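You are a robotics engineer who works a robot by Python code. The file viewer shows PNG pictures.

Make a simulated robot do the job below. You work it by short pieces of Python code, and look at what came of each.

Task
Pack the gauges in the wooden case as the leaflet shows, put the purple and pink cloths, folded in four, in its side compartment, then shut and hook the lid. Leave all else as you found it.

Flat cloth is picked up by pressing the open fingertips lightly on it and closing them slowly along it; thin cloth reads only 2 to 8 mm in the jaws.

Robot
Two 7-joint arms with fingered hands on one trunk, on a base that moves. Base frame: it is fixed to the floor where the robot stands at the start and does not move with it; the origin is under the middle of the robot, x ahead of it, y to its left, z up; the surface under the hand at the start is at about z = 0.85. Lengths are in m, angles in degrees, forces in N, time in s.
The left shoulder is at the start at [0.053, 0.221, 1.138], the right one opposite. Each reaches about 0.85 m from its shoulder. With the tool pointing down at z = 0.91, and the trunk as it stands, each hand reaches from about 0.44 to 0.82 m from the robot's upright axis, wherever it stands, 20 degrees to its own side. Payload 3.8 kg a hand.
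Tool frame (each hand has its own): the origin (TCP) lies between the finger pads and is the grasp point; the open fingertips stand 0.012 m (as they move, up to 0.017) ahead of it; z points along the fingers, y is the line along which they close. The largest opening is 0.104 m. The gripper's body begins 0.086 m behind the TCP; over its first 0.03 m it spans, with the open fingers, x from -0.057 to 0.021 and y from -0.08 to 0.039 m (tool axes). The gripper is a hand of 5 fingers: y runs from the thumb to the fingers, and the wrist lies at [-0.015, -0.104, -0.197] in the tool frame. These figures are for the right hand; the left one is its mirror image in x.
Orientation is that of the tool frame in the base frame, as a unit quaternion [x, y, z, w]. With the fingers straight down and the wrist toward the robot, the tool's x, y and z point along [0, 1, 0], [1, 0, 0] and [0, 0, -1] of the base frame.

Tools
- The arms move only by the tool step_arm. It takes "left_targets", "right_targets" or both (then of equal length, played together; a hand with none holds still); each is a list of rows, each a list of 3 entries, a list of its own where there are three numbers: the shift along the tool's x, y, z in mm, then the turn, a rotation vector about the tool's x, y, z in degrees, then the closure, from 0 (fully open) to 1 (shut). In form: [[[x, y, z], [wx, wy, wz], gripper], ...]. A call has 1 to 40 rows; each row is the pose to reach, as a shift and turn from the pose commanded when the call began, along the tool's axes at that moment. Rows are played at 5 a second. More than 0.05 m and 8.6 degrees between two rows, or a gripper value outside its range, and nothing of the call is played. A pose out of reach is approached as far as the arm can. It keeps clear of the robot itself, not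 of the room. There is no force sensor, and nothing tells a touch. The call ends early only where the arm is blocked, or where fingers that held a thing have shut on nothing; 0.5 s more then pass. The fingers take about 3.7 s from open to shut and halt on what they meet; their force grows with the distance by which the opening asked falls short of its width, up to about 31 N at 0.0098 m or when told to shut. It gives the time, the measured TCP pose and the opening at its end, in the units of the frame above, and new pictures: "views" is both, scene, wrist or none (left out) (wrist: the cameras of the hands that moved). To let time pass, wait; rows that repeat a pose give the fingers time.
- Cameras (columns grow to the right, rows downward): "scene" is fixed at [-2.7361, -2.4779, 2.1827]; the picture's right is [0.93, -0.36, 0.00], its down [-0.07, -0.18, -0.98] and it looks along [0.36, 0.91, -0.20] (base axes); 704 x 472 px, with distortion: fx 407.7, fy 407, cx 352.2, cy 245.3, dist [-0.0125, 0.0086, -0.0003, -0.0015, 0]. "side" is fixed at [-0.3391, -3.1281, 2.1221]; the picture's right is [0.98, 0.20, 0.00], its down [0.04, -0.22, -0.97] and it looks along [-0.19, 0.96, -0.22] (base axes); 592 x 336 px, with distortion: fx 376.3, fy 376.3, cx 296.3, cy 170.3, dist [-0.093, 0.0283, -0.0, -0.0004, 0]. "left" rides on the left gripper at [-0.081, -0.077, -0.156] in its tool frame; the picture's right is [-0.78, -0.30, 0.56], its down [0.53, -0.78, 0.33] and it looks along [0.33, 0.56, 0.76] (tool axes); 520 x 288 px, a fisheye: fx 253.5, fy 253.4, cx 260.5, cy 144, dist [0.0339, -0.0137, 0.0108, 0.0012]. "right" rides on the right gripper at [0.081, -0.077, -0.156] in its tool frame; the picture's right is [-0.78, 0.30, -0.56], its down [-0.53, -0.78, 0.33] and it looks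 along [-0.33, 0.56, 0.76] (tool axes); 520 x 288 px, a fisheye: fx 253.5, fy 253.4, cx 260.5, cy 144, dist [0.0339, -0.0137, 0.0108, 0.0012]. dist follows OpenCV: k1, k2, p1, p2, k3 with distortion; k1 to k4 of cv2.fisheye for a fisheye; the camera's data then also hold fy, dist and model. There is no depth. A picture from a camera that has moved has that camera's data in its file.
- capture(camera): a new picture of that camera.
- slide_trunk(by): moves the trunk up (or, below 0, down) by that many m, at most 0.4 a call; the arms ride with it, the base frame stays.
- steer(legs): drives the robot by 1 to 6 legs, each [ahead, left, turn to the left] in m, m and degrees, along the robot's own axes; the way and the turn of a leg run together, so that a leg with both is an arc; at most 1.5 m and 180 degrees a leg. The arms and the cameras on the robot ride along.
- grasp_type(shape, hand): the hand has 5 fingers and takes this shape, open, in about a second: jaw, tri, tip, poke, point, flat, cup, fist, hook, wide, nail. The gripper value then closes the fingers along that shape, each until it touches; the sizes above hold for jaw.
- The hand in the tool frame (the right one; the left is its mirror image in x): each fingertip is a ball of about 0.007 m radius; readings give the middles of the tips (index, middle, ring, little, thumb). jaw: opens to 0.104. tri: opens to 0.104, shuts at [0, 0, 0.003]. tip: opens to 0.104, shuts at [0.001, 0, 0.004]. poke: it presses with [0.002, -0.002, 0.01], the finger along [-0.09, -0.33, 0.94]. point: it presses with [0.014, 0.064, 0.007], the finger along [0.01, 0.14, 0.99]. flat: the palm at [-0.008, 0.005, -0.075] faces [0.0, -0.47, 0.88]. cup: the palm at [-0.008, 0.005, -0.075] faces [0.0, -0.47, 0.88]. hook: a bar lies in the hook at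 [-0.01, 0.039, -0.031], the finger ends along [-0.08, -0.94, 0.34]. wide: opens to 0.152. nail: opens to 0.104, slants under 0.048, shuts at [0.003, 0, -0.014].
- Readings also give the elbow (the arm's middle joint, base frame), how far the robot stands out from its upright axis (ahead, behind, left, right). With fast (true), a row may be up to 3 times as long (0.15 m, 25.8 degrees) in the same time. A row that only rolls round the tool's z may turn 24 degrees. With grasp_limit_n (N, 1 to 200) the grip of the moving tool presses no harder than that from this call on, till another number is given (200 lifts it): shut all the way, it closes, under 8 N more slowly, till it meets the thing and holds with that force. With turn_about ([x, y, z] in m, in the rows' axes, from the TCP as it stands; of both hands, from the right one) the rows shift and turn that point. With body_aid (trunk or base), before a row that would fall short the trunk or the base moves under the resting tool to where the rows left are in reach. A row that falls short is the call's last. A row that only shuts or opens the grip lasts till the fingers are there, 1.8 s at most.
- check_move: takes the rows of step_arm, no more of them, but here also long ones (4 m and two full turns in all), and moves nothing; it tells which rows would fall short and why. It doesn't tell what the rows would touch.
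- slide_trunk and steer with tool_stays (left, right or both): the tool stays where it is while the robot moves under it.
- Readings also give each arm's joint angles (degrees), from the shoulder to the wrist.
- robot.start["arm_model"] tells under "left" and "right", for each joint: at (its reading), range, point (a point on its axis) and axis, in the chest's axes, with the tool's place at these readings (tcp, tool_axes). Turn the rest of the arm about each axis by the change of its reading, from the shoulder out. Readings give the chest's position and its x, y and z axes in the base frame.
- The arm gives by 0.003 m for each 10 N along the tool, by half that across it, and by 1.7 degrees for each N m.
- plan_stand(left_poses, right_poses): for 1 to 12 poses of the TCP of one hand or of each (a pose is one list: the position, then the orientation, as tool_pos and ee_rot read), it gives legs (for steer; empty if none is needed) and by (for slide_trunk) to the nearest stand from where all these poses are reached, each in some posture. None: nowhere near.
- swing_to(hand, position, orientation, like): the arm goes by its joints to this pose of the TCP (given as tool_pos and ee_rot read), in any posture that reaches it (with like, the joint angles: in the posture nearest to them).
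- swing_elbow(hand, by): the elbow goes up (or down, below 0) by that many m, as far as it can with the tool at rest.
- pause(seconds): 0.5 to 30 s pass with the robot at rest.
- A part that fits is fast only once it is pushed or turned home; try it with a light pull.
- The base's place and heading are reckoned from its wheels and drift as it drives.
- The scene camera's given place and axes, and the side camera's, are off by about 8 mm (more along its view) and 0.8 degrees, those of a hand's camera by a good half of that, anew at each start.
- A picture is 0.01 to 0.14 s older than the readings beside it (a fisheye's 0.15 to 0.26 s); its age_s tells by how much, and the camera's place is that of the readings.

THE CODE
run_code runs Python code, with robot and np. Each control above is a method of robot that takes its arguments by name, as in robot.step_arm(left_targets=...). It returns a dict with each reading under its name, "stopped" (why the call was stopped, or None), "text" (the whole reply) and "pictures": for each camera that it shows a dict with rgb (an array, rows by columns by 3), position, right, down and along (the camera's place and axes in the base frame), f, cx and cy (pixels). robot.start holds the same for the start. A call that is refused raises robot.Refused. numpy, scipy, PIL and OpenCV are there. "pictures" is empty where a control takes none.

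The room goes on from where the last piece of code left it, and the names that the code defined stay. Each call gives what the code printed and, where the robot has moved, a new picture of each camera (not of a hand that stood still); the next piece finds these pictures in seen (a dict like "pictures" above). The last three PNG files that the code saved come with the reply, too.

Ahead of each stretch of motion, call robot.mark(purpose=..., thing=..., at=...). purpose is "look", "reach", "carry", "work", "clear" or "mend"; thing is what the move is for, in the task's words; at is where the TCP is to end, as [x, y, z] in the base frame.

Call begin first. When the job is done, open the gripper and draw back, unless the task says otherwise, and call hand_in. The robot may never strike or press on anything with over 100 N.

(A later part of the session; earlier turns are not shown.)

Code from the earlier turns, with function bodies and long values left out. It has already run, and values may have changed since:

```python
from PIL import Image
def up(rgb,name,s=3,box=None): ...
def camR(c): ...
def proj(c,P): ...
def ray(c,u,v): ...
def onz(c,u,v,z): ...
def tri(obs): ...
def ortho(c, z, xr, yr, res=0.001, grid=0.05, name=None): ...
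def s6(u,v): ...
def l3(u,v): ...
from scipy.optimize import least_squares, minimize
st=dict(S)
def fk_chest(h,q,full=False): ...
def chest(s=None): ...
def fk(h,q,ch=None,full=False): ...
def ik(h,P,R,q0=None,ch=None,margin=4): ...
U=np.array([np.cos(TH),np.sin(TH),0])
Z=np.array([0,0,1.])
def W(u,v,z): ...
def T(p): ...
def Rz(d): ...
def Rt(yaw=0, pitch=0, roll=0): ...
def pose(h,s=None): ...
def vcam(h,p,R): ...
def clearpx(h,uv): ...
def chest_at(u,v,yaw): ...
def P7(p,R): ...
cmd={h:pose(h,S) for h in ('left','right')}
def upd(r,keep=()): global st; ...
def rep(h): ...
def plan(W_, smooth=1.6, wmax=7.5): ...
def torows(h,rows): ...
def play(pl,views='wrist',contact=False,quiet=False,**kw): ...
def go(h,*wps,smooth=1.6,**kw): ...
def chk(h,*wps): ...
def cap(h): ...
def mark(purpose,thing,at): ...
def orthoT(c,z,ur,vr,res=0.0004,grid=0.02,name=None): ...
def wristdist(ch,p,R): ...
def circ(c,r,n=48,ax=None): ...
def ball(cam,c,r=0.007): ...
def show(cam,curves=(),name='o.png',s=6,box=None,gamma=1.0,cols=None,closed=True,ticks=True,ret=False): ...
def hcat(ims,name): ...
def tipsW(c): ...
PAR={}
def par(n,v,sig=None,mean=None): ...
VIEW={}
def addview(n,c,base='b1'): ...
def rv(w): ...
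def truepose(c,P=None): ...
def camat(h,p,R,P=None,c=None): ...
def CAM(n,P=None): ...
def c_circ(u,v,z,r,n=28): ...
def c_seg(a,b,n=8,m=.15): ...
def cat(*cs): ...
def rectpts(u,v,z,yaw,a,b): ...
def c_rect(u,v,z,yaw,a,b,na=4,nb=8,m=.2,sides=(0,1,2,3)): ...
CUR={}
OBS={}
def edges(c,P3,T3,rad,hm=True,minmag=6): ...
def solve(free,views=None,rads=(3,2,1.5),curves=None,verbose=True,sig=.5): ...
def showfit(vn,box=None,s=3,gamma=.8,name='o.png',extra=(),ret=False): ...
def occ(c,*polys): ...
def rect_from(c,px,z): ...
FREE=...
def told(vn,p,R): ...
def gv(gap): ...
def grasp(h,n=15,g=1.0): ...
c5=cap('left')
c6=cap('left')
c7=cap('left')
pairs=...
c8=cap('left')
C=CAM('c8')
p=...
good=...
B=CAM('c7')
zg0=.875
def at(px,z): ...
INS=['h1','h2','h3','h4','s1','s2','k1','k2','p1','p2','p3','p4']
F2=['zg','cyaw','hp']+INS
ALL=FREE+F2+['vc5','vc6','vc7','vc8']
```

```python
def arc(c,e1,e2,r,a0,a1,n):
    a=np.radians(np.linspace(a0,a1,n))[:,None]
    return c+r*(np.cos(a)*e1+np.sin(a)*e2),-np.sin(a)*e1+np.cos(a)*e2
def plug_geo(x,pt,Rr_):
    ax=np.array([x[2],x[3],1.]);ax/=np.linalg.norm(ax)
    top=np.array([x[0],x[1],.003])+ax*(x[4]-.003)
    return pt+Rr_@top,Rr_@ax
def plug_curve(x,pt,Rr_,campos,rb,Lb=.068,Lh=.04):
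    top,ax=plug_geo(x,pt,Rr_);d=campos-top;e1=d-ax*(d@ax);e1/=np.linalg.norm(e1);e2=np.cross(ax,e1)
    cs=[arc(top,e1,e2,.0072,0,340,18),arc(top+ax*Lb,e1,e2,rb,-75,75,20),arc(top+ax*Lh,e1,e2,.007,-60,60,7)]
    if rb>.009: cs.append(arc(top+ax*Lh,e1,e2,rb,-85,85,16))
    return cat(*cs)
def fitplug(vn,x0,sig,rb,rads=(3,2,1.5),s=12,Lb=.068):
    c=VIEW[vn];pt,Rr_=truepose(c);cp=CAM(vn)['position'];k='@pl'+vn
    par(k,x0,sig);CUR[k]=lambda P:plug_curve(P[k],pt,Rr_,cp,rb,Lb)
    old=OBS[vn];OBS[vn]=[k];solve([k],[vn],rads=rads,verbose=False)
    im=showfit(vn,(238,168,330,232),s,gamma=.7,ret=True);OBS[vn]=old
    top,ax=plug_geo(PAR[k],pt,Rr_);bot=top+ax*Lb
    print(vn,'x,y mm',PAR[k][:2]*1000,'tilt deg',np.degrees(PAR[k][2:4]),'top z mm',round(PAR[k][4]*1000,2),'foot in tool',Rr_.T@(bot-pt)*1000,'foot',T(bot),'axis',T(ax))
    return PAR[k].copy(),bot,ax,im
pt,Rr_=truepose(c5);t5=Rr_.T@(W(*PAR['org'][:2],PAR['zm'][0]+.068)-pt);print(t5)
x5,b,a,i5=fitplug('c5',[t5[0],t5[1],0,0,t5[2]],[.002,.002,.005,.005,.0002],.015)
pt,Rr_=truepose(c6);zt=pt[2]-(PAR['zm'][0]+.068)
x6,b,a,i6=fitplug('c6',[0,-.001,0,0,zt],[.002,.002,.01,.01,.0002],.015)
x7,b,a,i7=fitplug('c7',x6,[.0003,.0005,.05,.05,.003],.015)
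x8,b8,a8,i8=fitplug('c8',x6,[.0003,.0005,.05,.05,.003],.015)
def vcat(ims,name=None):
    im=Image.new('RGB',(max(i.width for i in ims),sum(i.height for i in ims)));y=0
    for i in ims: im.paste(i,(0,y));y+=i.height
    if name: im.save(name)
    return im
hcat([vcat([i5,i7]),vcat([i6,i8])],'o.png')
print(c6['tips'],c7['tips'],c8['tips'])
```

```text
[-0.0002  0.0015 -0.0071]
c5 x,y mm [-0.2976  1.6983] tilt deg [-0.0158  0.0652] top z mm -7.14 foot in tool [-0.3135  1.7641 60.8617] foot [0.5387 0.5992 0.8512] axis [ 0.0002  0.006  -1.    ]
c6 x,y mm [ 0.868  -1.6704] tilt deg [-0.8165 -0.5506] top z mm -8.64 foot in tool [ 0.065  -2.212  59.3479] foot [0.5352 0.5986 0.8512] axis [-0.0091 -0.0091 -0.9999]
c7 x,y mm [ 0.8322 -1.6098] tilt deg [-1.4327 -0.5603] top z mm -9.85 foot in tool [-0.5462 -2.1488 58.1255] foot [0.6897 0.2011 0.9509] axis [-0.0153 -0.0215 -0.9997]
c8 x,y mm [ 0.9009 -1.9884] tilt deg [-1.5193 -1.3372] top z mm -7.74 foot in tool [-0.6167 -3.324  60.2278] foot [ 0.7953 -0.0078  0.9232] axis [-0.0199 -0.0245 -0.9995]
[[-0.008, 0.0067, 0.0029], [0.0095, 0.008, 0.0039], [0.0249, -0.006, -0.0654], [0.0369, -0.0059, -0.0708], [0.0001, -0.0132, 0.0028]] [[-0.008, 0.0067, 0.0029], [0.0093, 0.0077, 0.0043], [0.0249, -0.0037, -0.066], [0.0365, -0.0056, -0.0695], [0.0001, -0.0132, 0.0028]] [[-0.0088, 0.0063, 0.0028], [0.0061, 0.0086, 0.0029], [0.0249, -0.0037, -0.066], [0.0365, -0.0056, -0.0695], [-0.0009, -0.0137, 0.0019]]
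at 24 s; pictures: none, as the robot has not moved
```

View /workdir/runs/start0/o.png

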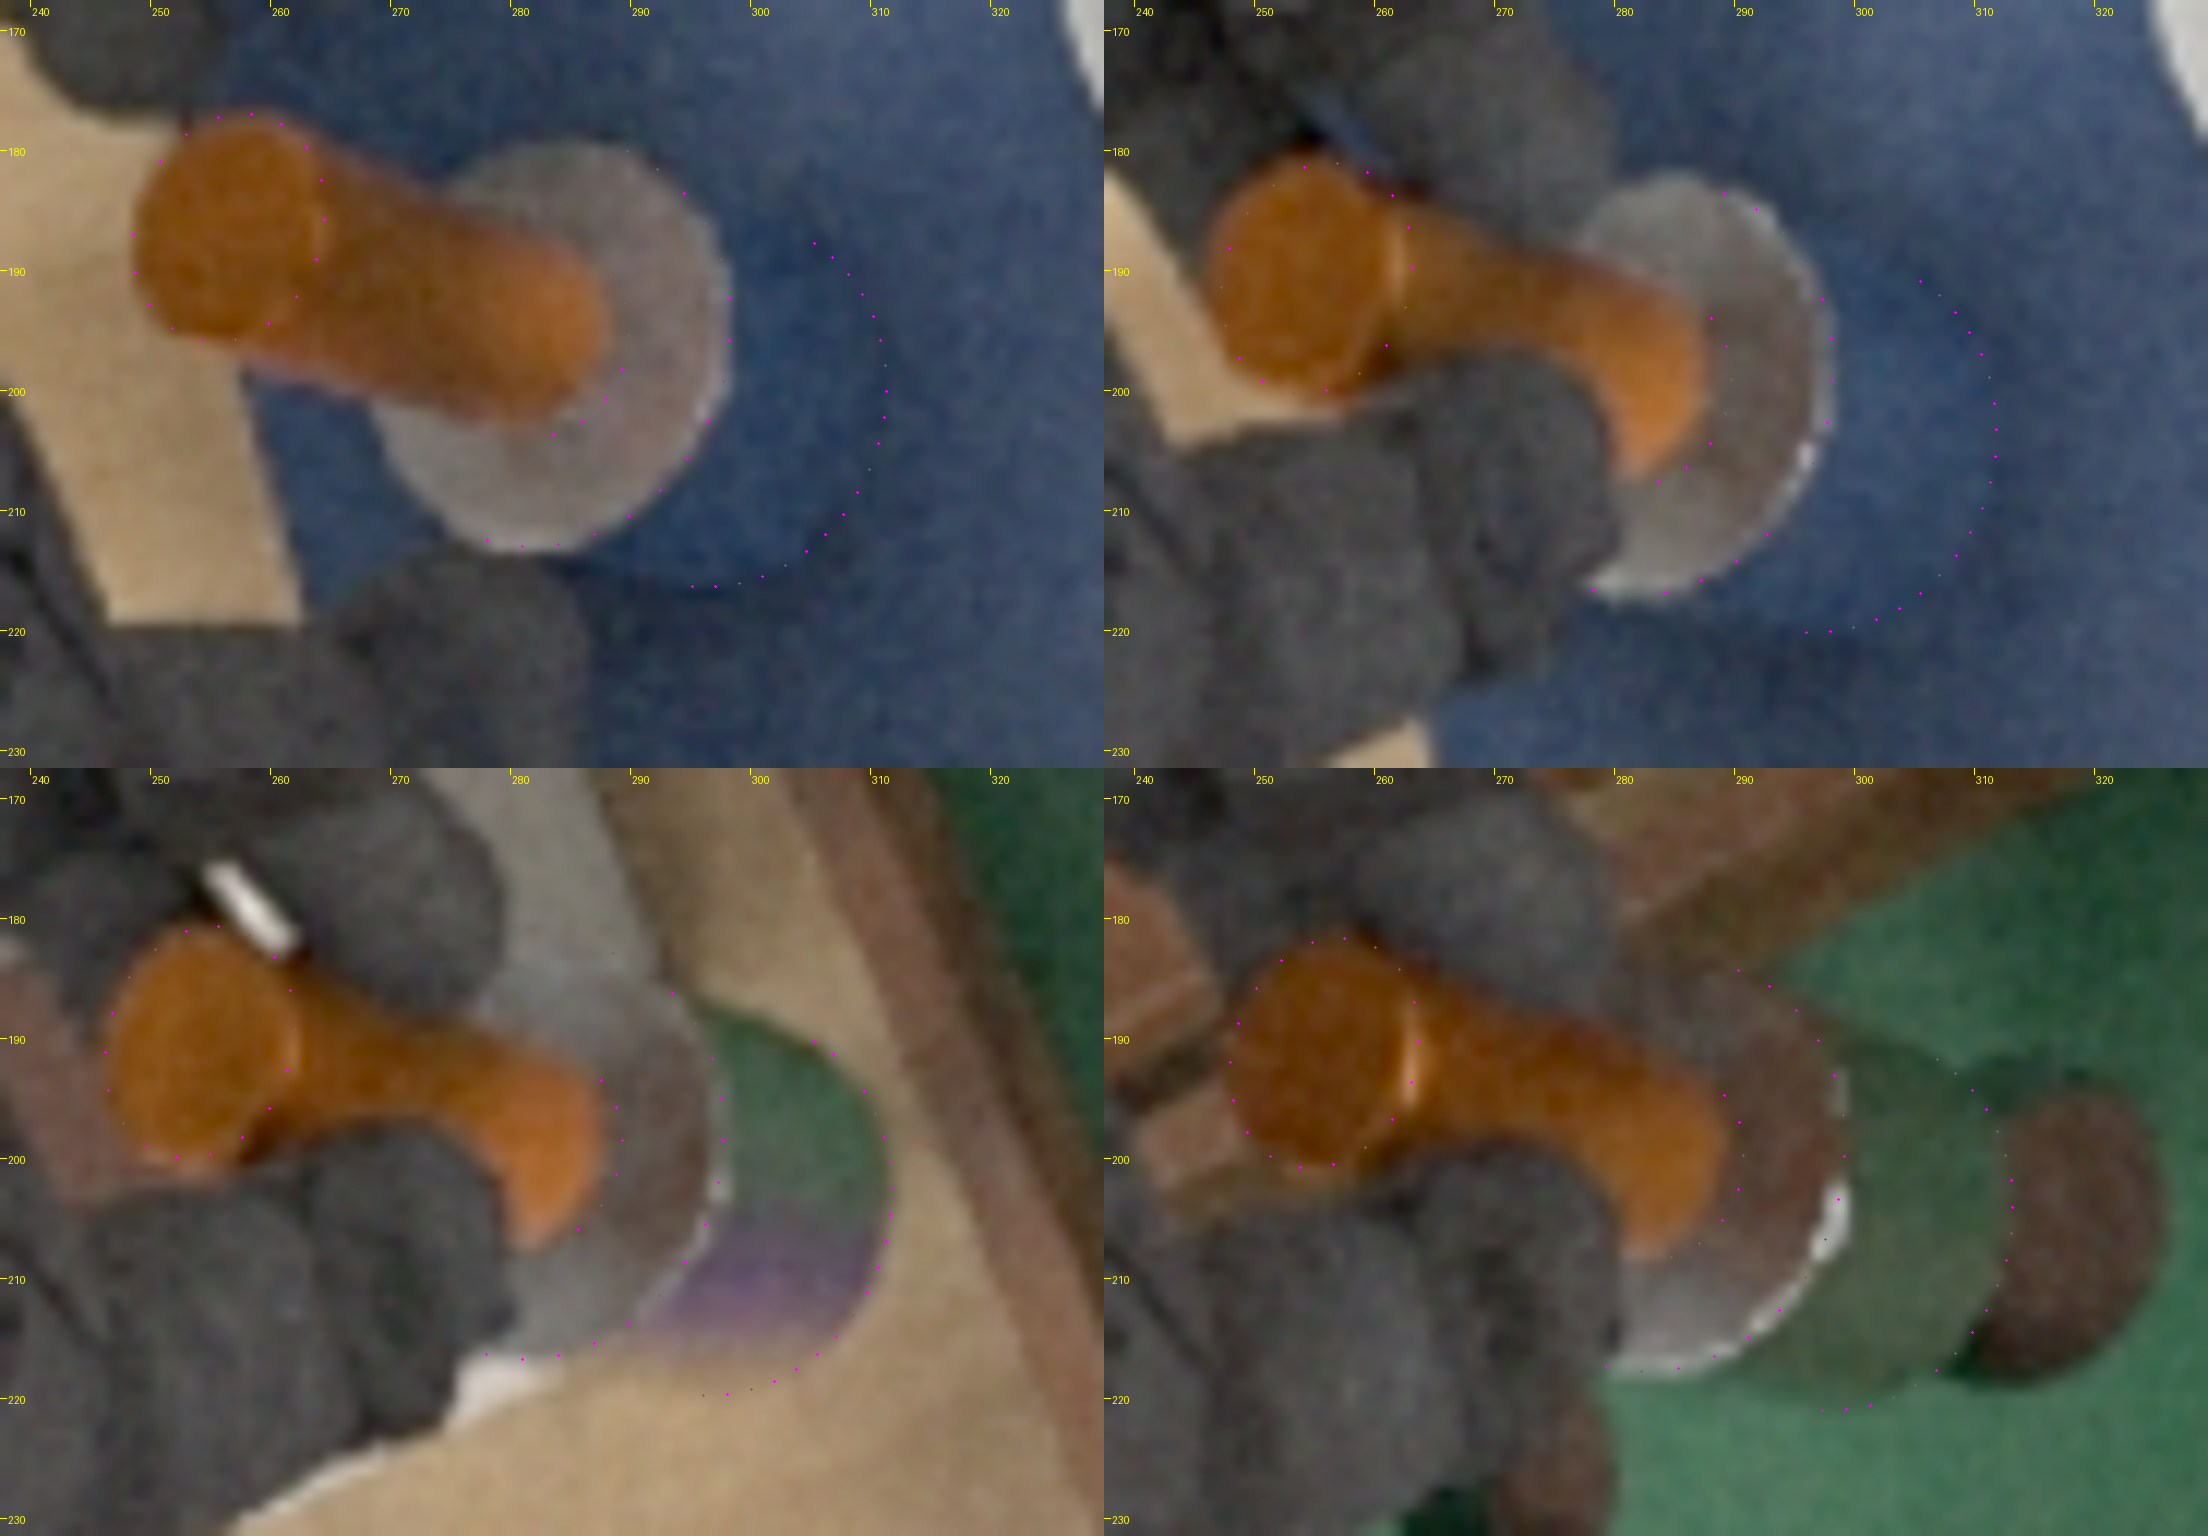

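```python
def rel(h,d): return cmd[h][0]+np.asarray(d)
NV=[8]
def look(h,obs,occp=None,rads=(5,3,1.5),init=None,base=None):
    c=cap(h);NV[0]+=1;vn='c%d'%NV[0];addview(vn,c,base or BASE[0]);OBS[vn]=list(obs)
    if occp: occ(c,*occp)
    if init: PAR['v'+vn]=PAR['v'+init].copy()
    if obs: solve(['v'+vn],[vn],rads=rads)
    return vn
BASE=['b1']
HOLD=[[(230,105),(285,170),(316,188),(316,222),(278,225),(245,255)]]
x8,b8,a8,i8=fitplug('c8',x6,[.0015,.0015,.03,.03,.0003],.0148)
zg=PAR['zg'][0]
d=W(*PAR['h4'][:2],zg+.004)-b8;print(T(d))
go('left',(rel('left',d*[1,1,.55]),None,None,.02),(rel('left',d),None,None,.012),contact=True)
vn=look('left',['h1','h3','s2','k1','k2'],HOLD,init='c8')
x9,b9,a9,i9=fitplug(vn,[*x8[:4],x6[4]],[.0015,.0015,.03,.03,.0003],.0148)
print('offset',T(W(*PAR['h4'][:2],zg)-b9)*1000,st['left_fingertips'])
hcat([i9,show(CAM(vn),[circ(W(*PAR['h4'][:2],zg),PAR['h4'][2])],s=12,box=(238,168,330,232),gamma=.7,ret=True)],'a.png')
```

```text
c8 x,y mm [ 0.2933 -2.6673] tilt deg [-1.3641 -1.0708] top z mm -8.66 foot in tool [-1.0474 -3.7197 59.3114] foot [ 0.7949 -0.0082  0.9241] axis [-0.0152 -0.0218 -0.9996]
[ 0.0096  0.0029 -0.0464]
left T [ 0.809  -0.0041  0.9365] yaw,pitch,roll [-0.1  0.2  0. ] gap 0.0029 q [102.7, 22.5, -100.7, 51.8, 70.0, -59.7, 52.2] t 25.7
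   err mm [-0.  -0.8  0.3] rows 5
c9 44 mad px 0.06 pose err mm/deg [-0.3 -0.4  0.4] [-0.    0.01  0.02]
c9 x,y mm [ 0.7672 -3.7214] tilt deg [-4.0326 -3.0656] top z mm -8.67 foot in tool [-3.182  -6.7236 59.1109] foot [ 0.8022 -0.0077  0.8777] axis [-0.0508 -0.0697 -0.9963]
offset [ 2.3778  2.4515 -4.0058] [[-0.0123, 0.0088, 0.0049], [0.0102, -0.0019, -0.0002], [0.0249, -0.0037, -0.066], [0.0365, -0.0056, -0.0695], [-0.0036, -0.002, -0.0008]]
at 26 s; pictures: scene, left, side
```

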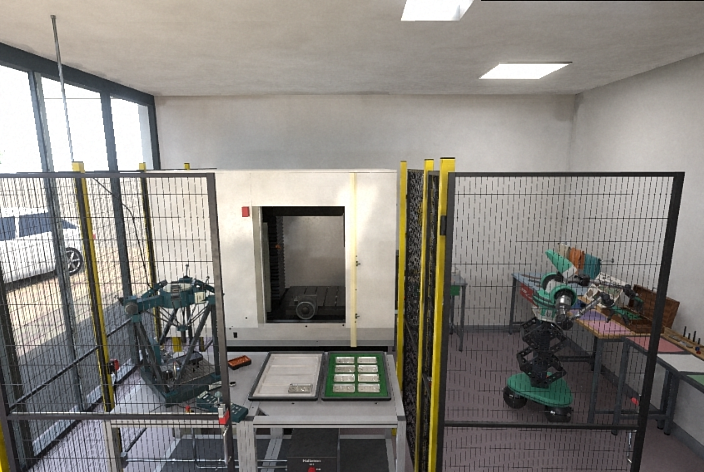

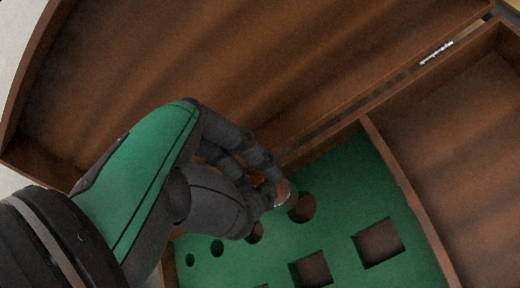

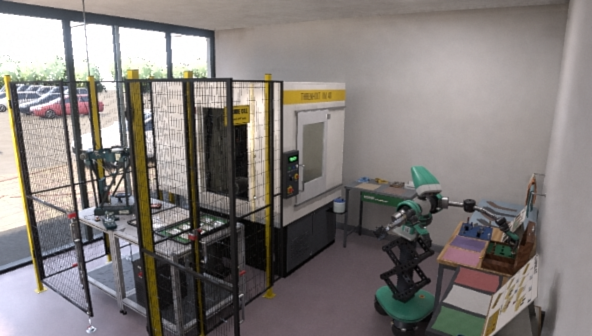

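```python
c=CAM('c9');print(seen['left']['age_s'],VIEW['c9']['age_s'])
c9b=cap('left')
show(c,[circ(W(*PAR['h4'][:2],zg),PAR['h4'][2])],s=13,box=(215,140,335,250),gamma=.55,name='b.png')
show({**c,'rgb':c9b['rgb']},[],s=13,box=(215,140,335,250),gamma=.55,name='c.png')
```

```text
0.229 0.229
at 26 s; pictures: b.png, c.png
```

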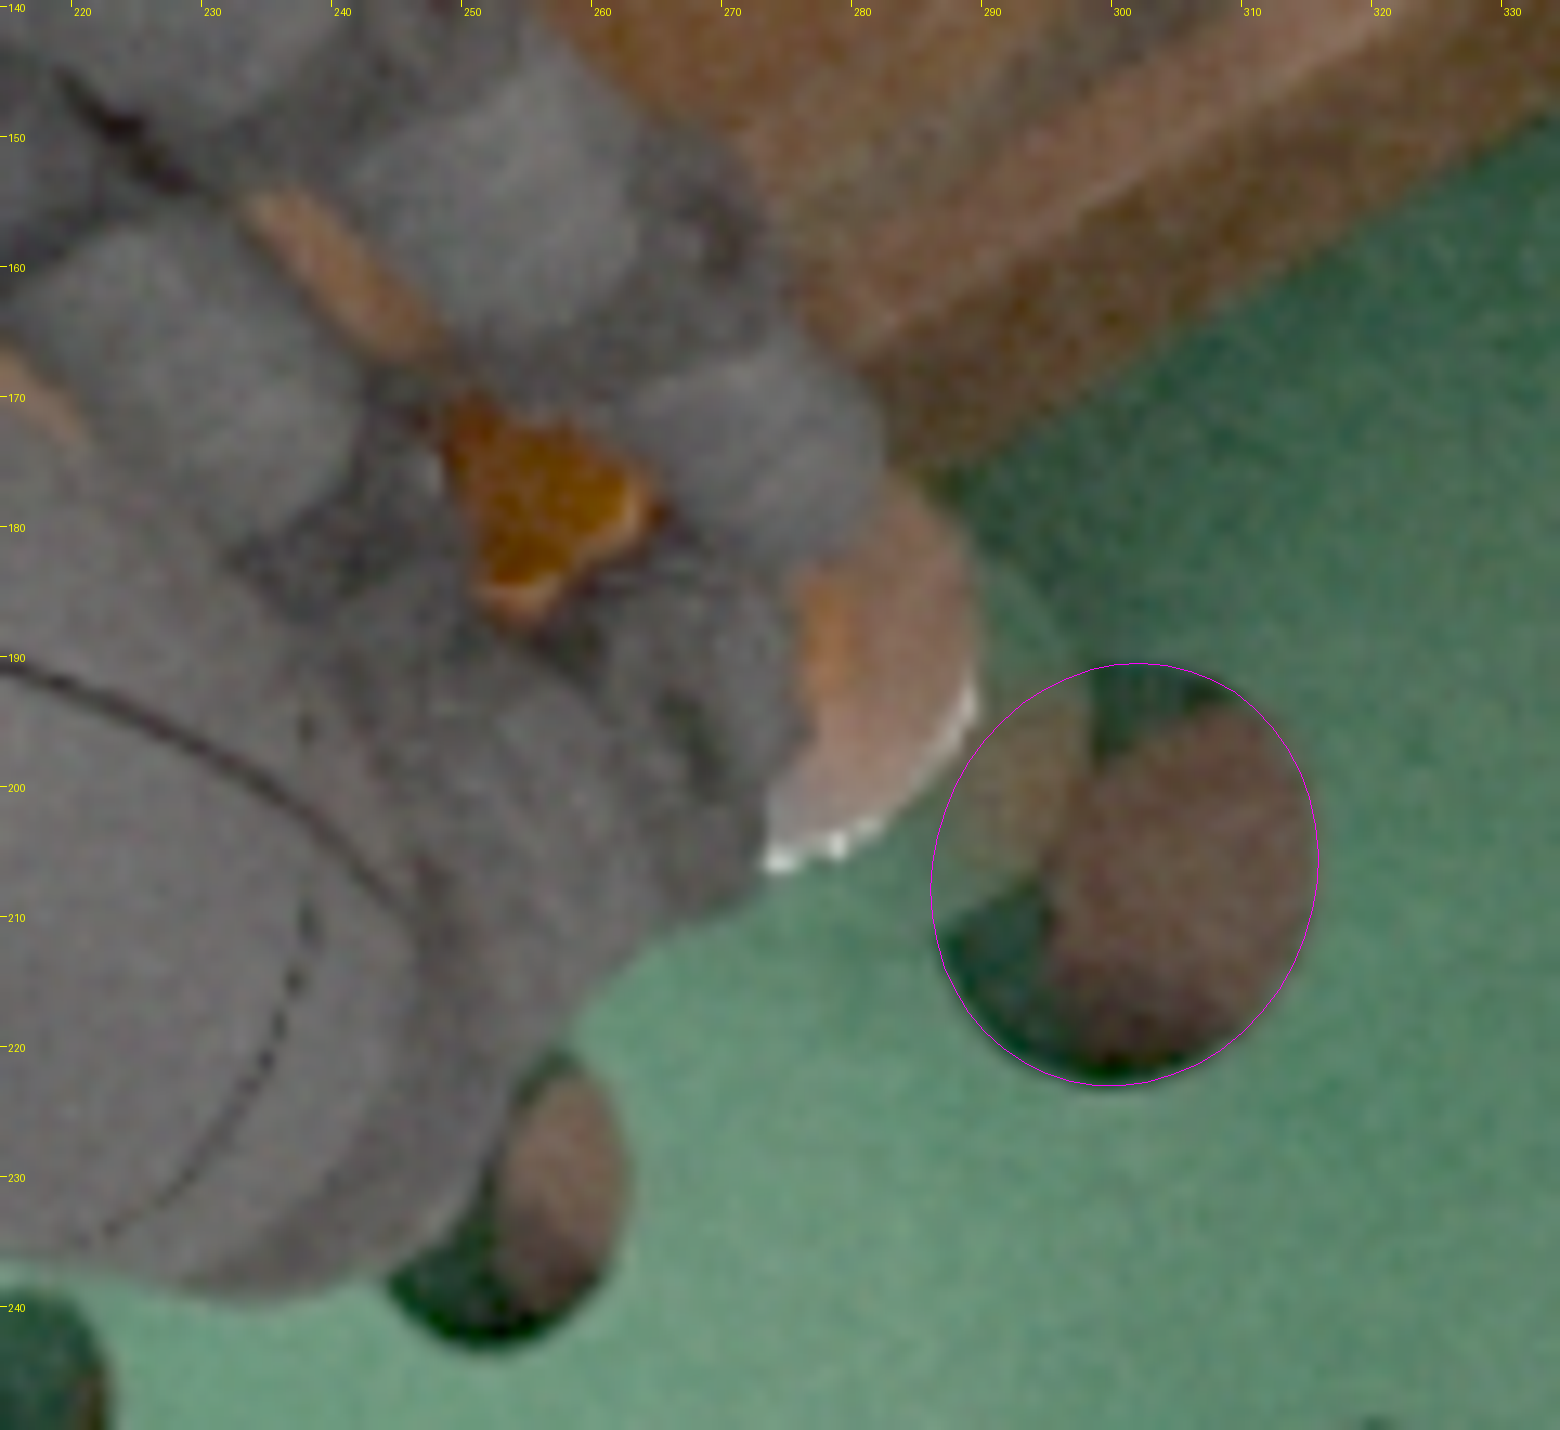

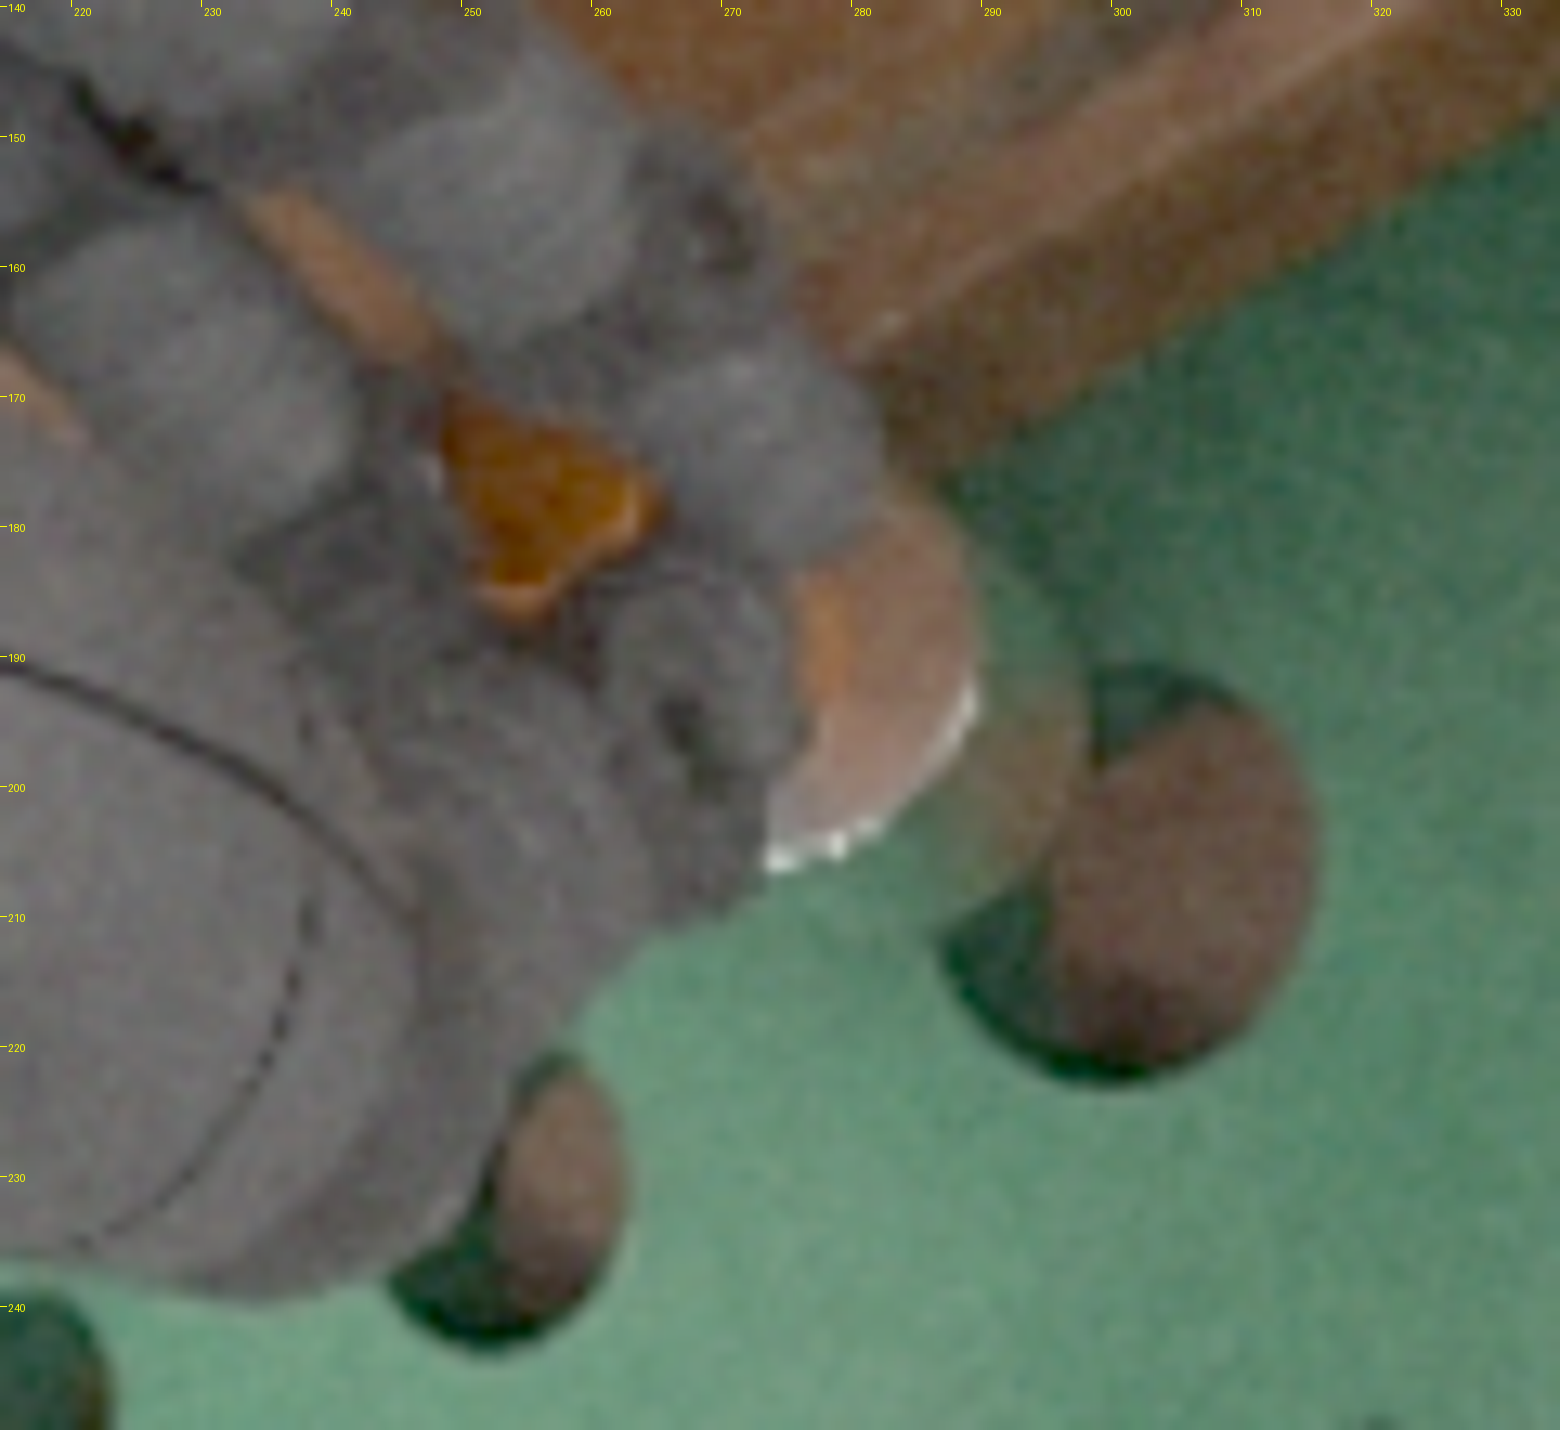

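```python
c=CAM('c9');pt,Rr_=truepose(VIEW['c9'])
for z in (zg,zg+.004): print(T(onz(c,284,196,z)),T(onz(c,275,190.5,z+.028)),T(onz(c,256,177,z+.068)))
ims=[]
for zt in (-.0086,pt[2]-zg-.068):
    f=Rr_.T@(onz(c,284,196,pt[2]-zt-.068)-pt);t=Rr_.T@(onz(c,256,177,pt[2]-zt)-pt);ax=(f-t)/(f-t)[2];print(f,t)
    x,b,a,im=fitplug('c9',[t[0]+ax[0]*.01,t[1]+ax[1]*.01,ax[0],ax[1],zt],[.003,.003,.05,.05,.0003],.0148,rads=(2,1.5));ims.append(im)
hcat(ims,'d.png')
```

```text
[0.8229 0.0068 0.8737] [0.82   0.0013 0.9017] [ 0.8188 -0.0059  0.9417]
[0.8212 0.0051 0.8777] [ 0.8181 -0.0005  0.9057] [ 0.8165 -0.008   0.9457]
[0.0098 0.0124 0.0594] [-0.0032  0.0079 -0.0086]
c9 x,y mm [-0.6445  8.7886] tilt deg [10.8919  3.2364] top z mm -8.61 foot in tool [ 9.8712 11.9132 58.3165] foot [0.8208 0.0053 0.8786] axis [ 0.0582  0.1868 -0.9807]
[0.0114 0.014  0.0632] [-0.0013  0.0101 -0.0048]
c9 x,y mm [ 0.3977 10.3038] tilt deg [10.4439  2.8522] top z mm -4.87 foot in tool [11.1681 13.2452 62.0873] foot [0.8222 0.0066 0.8748] axis [ 0.0517  0.1794 -0.9824]
at 26 s; pictures: none, as the robot has not moved
```

View /workdir/runs/start0/d.png

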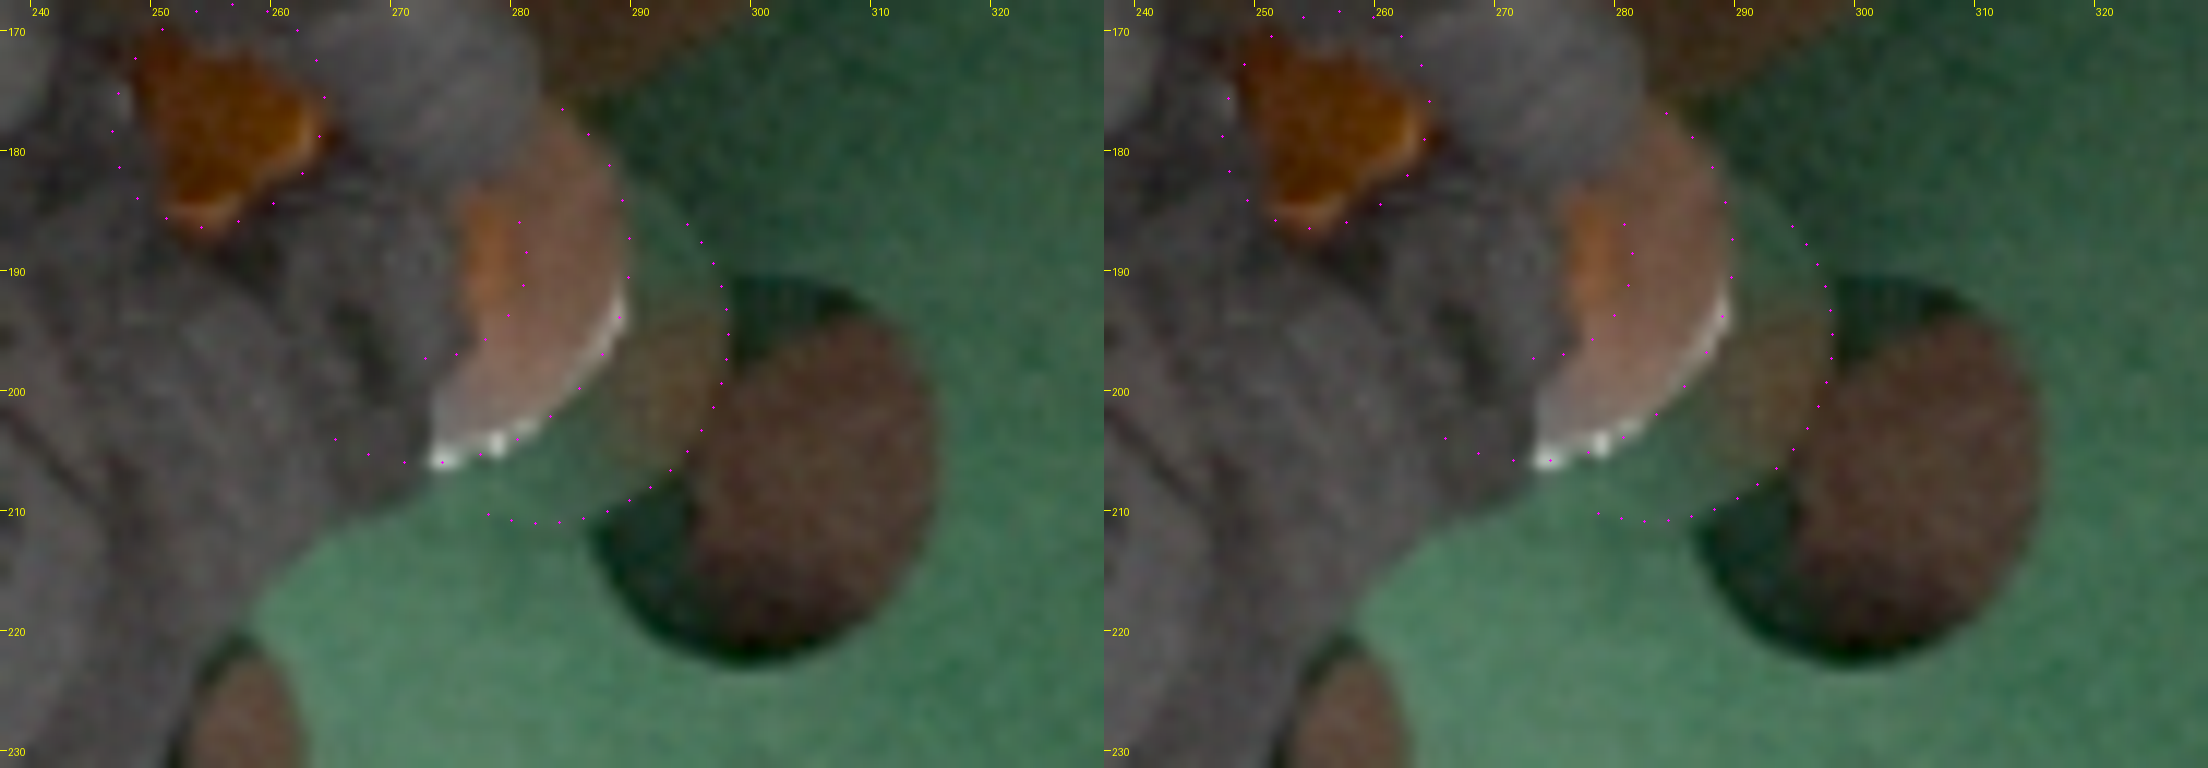

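```python
mark('mend','orange plug gauge',rel('left',Z*.004))
go('left',(rel('left',Z*.004),None,None,.004),contact=True)
vn=look('left',['h1','h3','s2','k1','k2'],HOLD,init='c9');print(st['left_fingertips'])
x10,b10,a10,im=fitplug(vn,[-.0006,.0088,.19,.056,-.0086],[.003,.003,.05,.05,.0003],.0148,rads=(3,2,1.5))
hcat([show(CAM(v),[],s=11,box=(240,160,325,230),gamma=.55,ret=True) for v in ('c9',vn)],'e.png')
```

```text
left T [ 0.8091 -0.004   0.9399] yaw,pitch,roll [-0.1  0.2  0. ] gap 0.0 q [103.0, 22.6, -100.5, 52.0, 70.0, -60.0, 52.1] t 26.8
   err mm [ 0.  -0.7 -0.3] rows 3
c10 45 mad px 0.13 pose err mm/deg [-0.5 -0.7  0.3] [0.01 0.01 0.03]
[[-0.011, 0.0109, 0.0061], [0.01, -0.0098, -0.0042], [0.0249, -0.0037, -0.066], [0.0365, -0.0056, -0.0695], [-0.0067, -0.0029, 0.001]]
c10 x,y mm [ 0.8608 10.7885] tilt deg [ 7.5885 -0.2313] top z mm -8.62 foot in tool [ 8.264  10.5629 58.896 ] foot [0.8193 0.0036 0.8814] axis [-0.0013  0.1319 -0.9913]
at 27 s; pictures: scene, left, side, e.png
```

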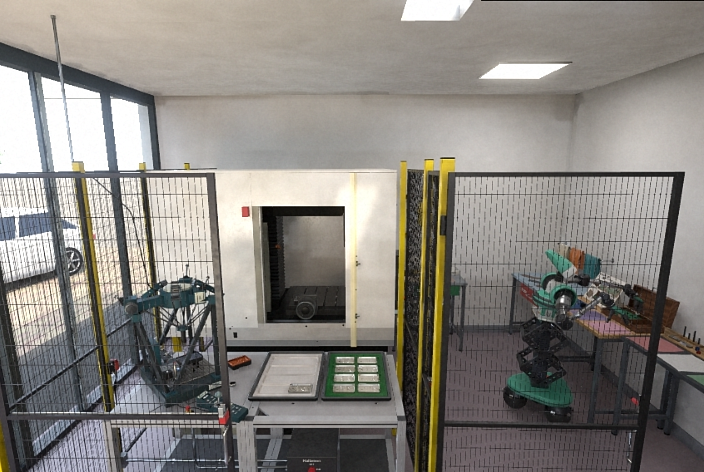

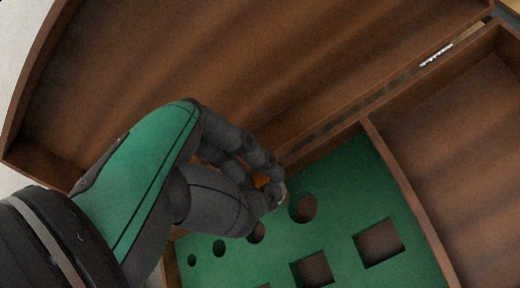

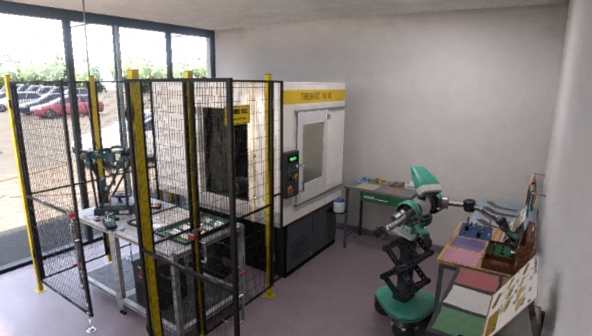

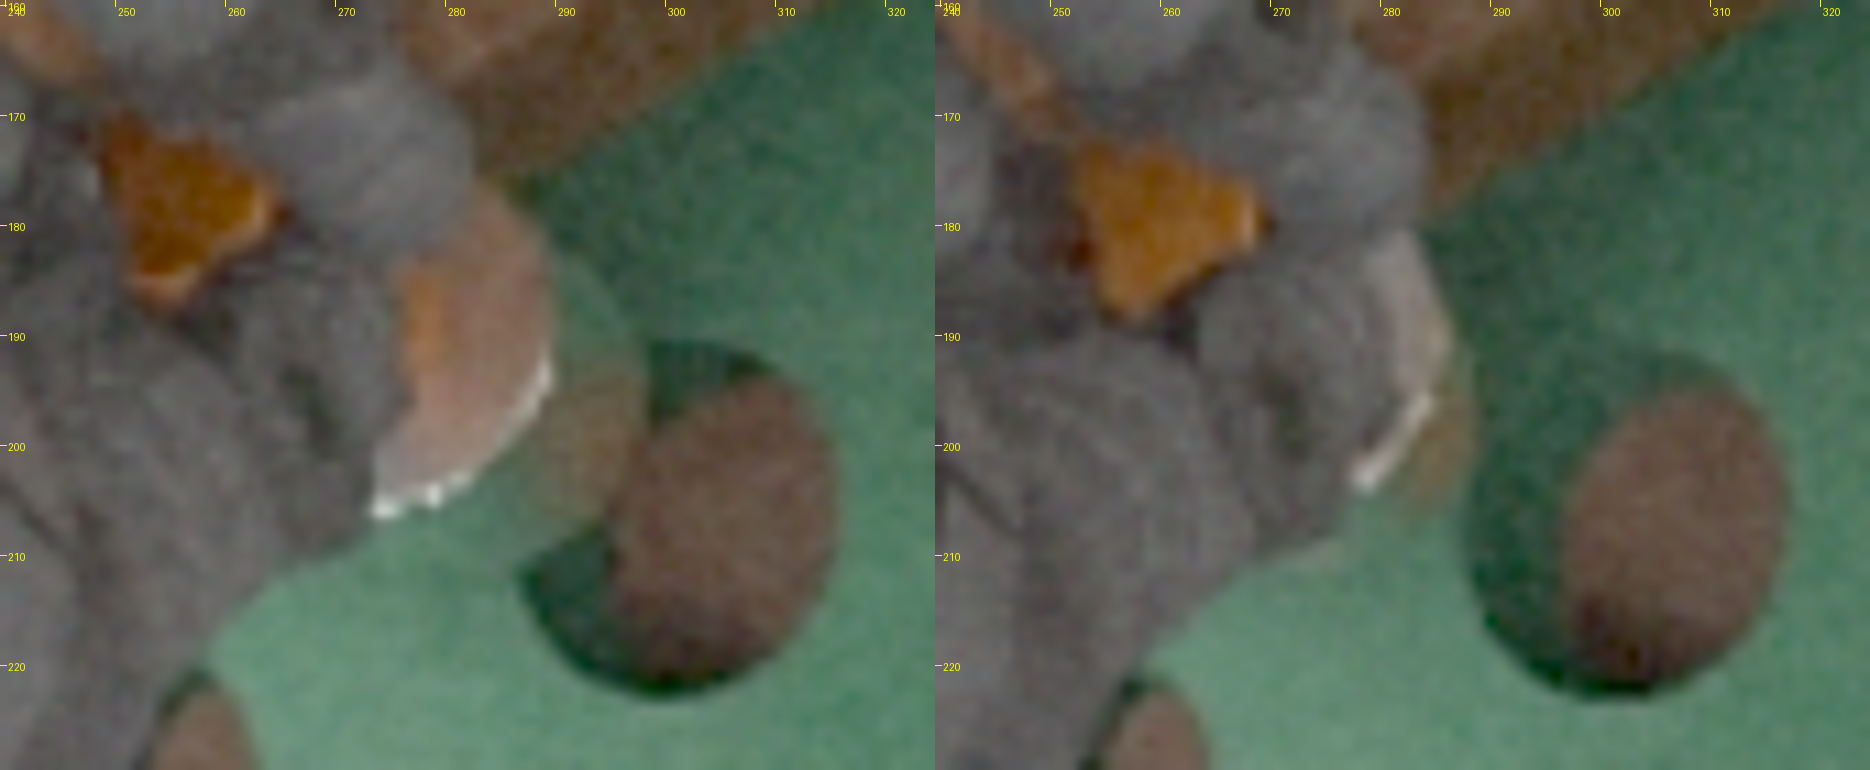

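```python
mark('mend','orange plug gauge',rel('left',W(0,.007,.006)))
go('left',(rel('left',W(0,.007,.006)),None,None,.003),contact=True)
vn=look('left',['h1','h3','s2','k1','k2'],HOLD,init='c10');print(st['left_fingertips'])
hcat([show(CAM(v),[],s=9,box=(230,150,335,245),gamma=.55,ret=True) for v in ('c10',vn)],'e.png')
```

```text
left T [0.8088 0.0032 0.946 ] yaw,pitch,roll [-0.1  0.2  0. ] gap 0.0 q [103.5, 24.0, -100.1, 53.2, 70.1, -60.6, 51.7] t 27.9
   err mm [-0.3 -0.4 -0.2] rows 5
c11 50 mad px 0.07 pose err mm/deg [ 0.1 -2.1 -0.9] [-0.04 -0.    0.06]
[[-0.0098, 0.0113, 0.0063], [0.0097, -0.0097, -0.0033], [0.0249, -0.0037, -0.066], [0.0365, -0.0056, -0.0695], [-0.0045, -0.0023, 0.0004]]
at 28 s; pictures: scene, left, side, e.png
```

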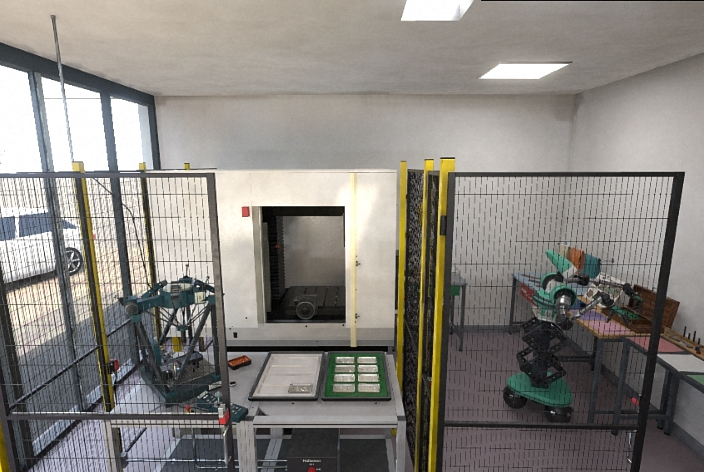

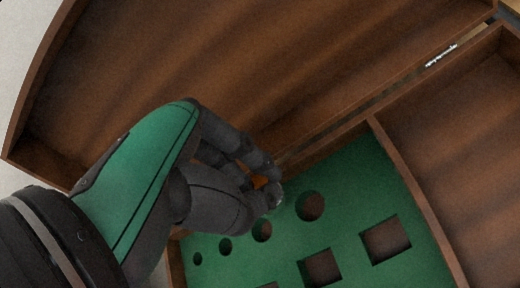

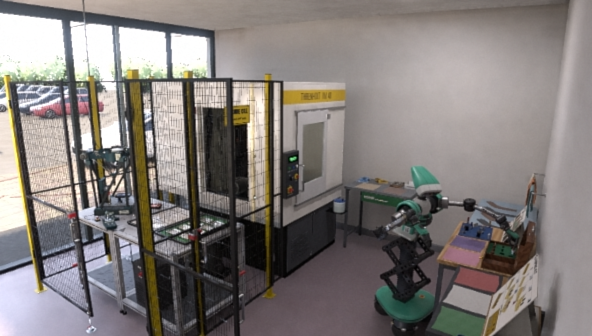

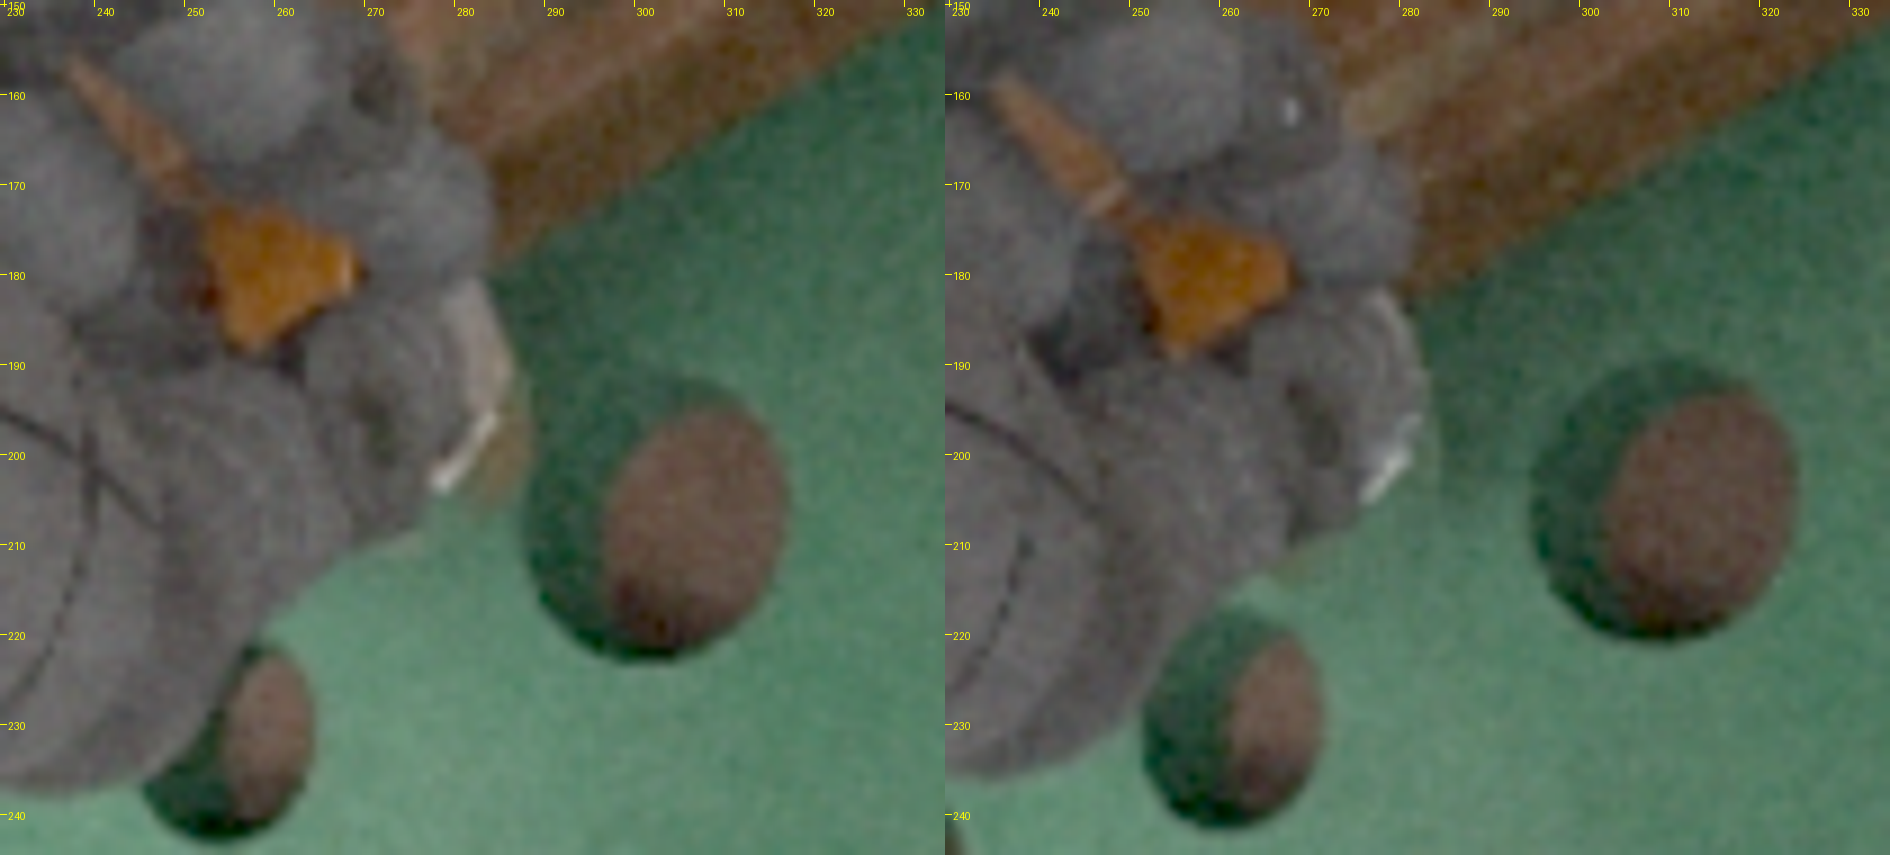

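```python
def fitplug_pts(vn,zt,ptop,pbody,pfoot,x0,rb=.0148):
    c=CAM(vn);pt,Rr_=truepose(VIEW[vn])
    def f(x):
        top,ax=plug_geo([*x,zt],pt,Rr_);e1=np.cross(ax,U);e1/=np.linalg.norm(e1);e2=np.cross(ax,e1);out=[]
        for L_,r,px in ((0,.007,ptop),(.04,rb,pbody),(.068,rb-.0004,pfoot)):
            uv=proj(c,circ(top+ax*L_,r,720,(e1,e2)));ce=uv.mean(0)
            for q in px:
                a=np.arctan2(*(uv-ce).T[::-1]);rr=np.linalg.norm(uv-ce,axis=1);q=np.array(q)-ce
                out.append(np.linalg.norm(q)-np.interp(np.arctan2(q[1],q[0]),a,rr,period=2*np.pi))
        return np.r_[out,(x-x0)/[.005,.005,.3,.3]]
    s=least_squares(f,x0,x_scale=[.001,.001,.02,.02]);top,ax=plug_geo([*s.x,zt],pt,Rr_)
    print(vn,'res',s.fun[:-4].round(1),'top(tool)',Rr_.T@(top-pt),'tilt',np.degrees(np.arctan(s.x[2:])),'foot',T(top+ax*.068),'foot(tool)',Rr_.T@(top+ax*.068-pt))
    e1=np.cross(ax,U);e1/=np.linalg.norm(e1);e2=np.cross(ax,e1)
    return top,ax,[circ(top+ax*L_,r,48,(e1,e2)) for L_,r in ((0,.007),(.04,rb),(.068,rb))]
ims=[]
top,ax,cs=fitplug_pts('c10',-.005,[(269,179),(267,183),(256,188.5),(252.5,180)],[(286.3,190),(284.5,196),(278.5,203.5),(283,182)],[(288.5,199),(287,203.5),(283,207.5),(274,211)],np.array([0,.009,.35,0]))
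ims.append(show(CAM('c10'),cs,s=9,box=(230,150,335,245),gamma=.55,ret=True))
top,ax,cs=fitplug_pts('c11',-.005,[(268,181),(266,185),(255,189.5),(251,180)],[(283,190),(282.5,196),(277,205),(279.5,182.5)],[(284.5,199),(283,205.5),(270,214),(265,214.5)],np.array([0,.009,.4,0]))
ims.append(show(CAM('c11'),cs,s=9,box=(230,150,335,245),gamma=.55,ret=True));hcat(ims,'f.png')
```

```text
c10 res [-0.1 -1.   0.7 -1.6  0.5 -0.3 -0.4 -0.3  0.   0.2 -0.2  0.2] top(tool) [-0.0036  0.0067 -0.0044] tilt [20.0751  8.9099] foot [0.8254 0.0148 0.8815] foot(tool) [0.0195 0.0167 0.0588]
c11 res [-0.3 -0.7  0.7 -0.9  0.5 -0.  -0.3  0.8 -0.  -0.4 -0.3  1. ] top(tool) [-0.0025  0.0064 -0.0043] tilt [23.7153  7.9452] foot [0.8241 0.0257 0.8877] foot(tool) [0.0246 0.015  0.0575]
at 28 s; pictures: f.png
```

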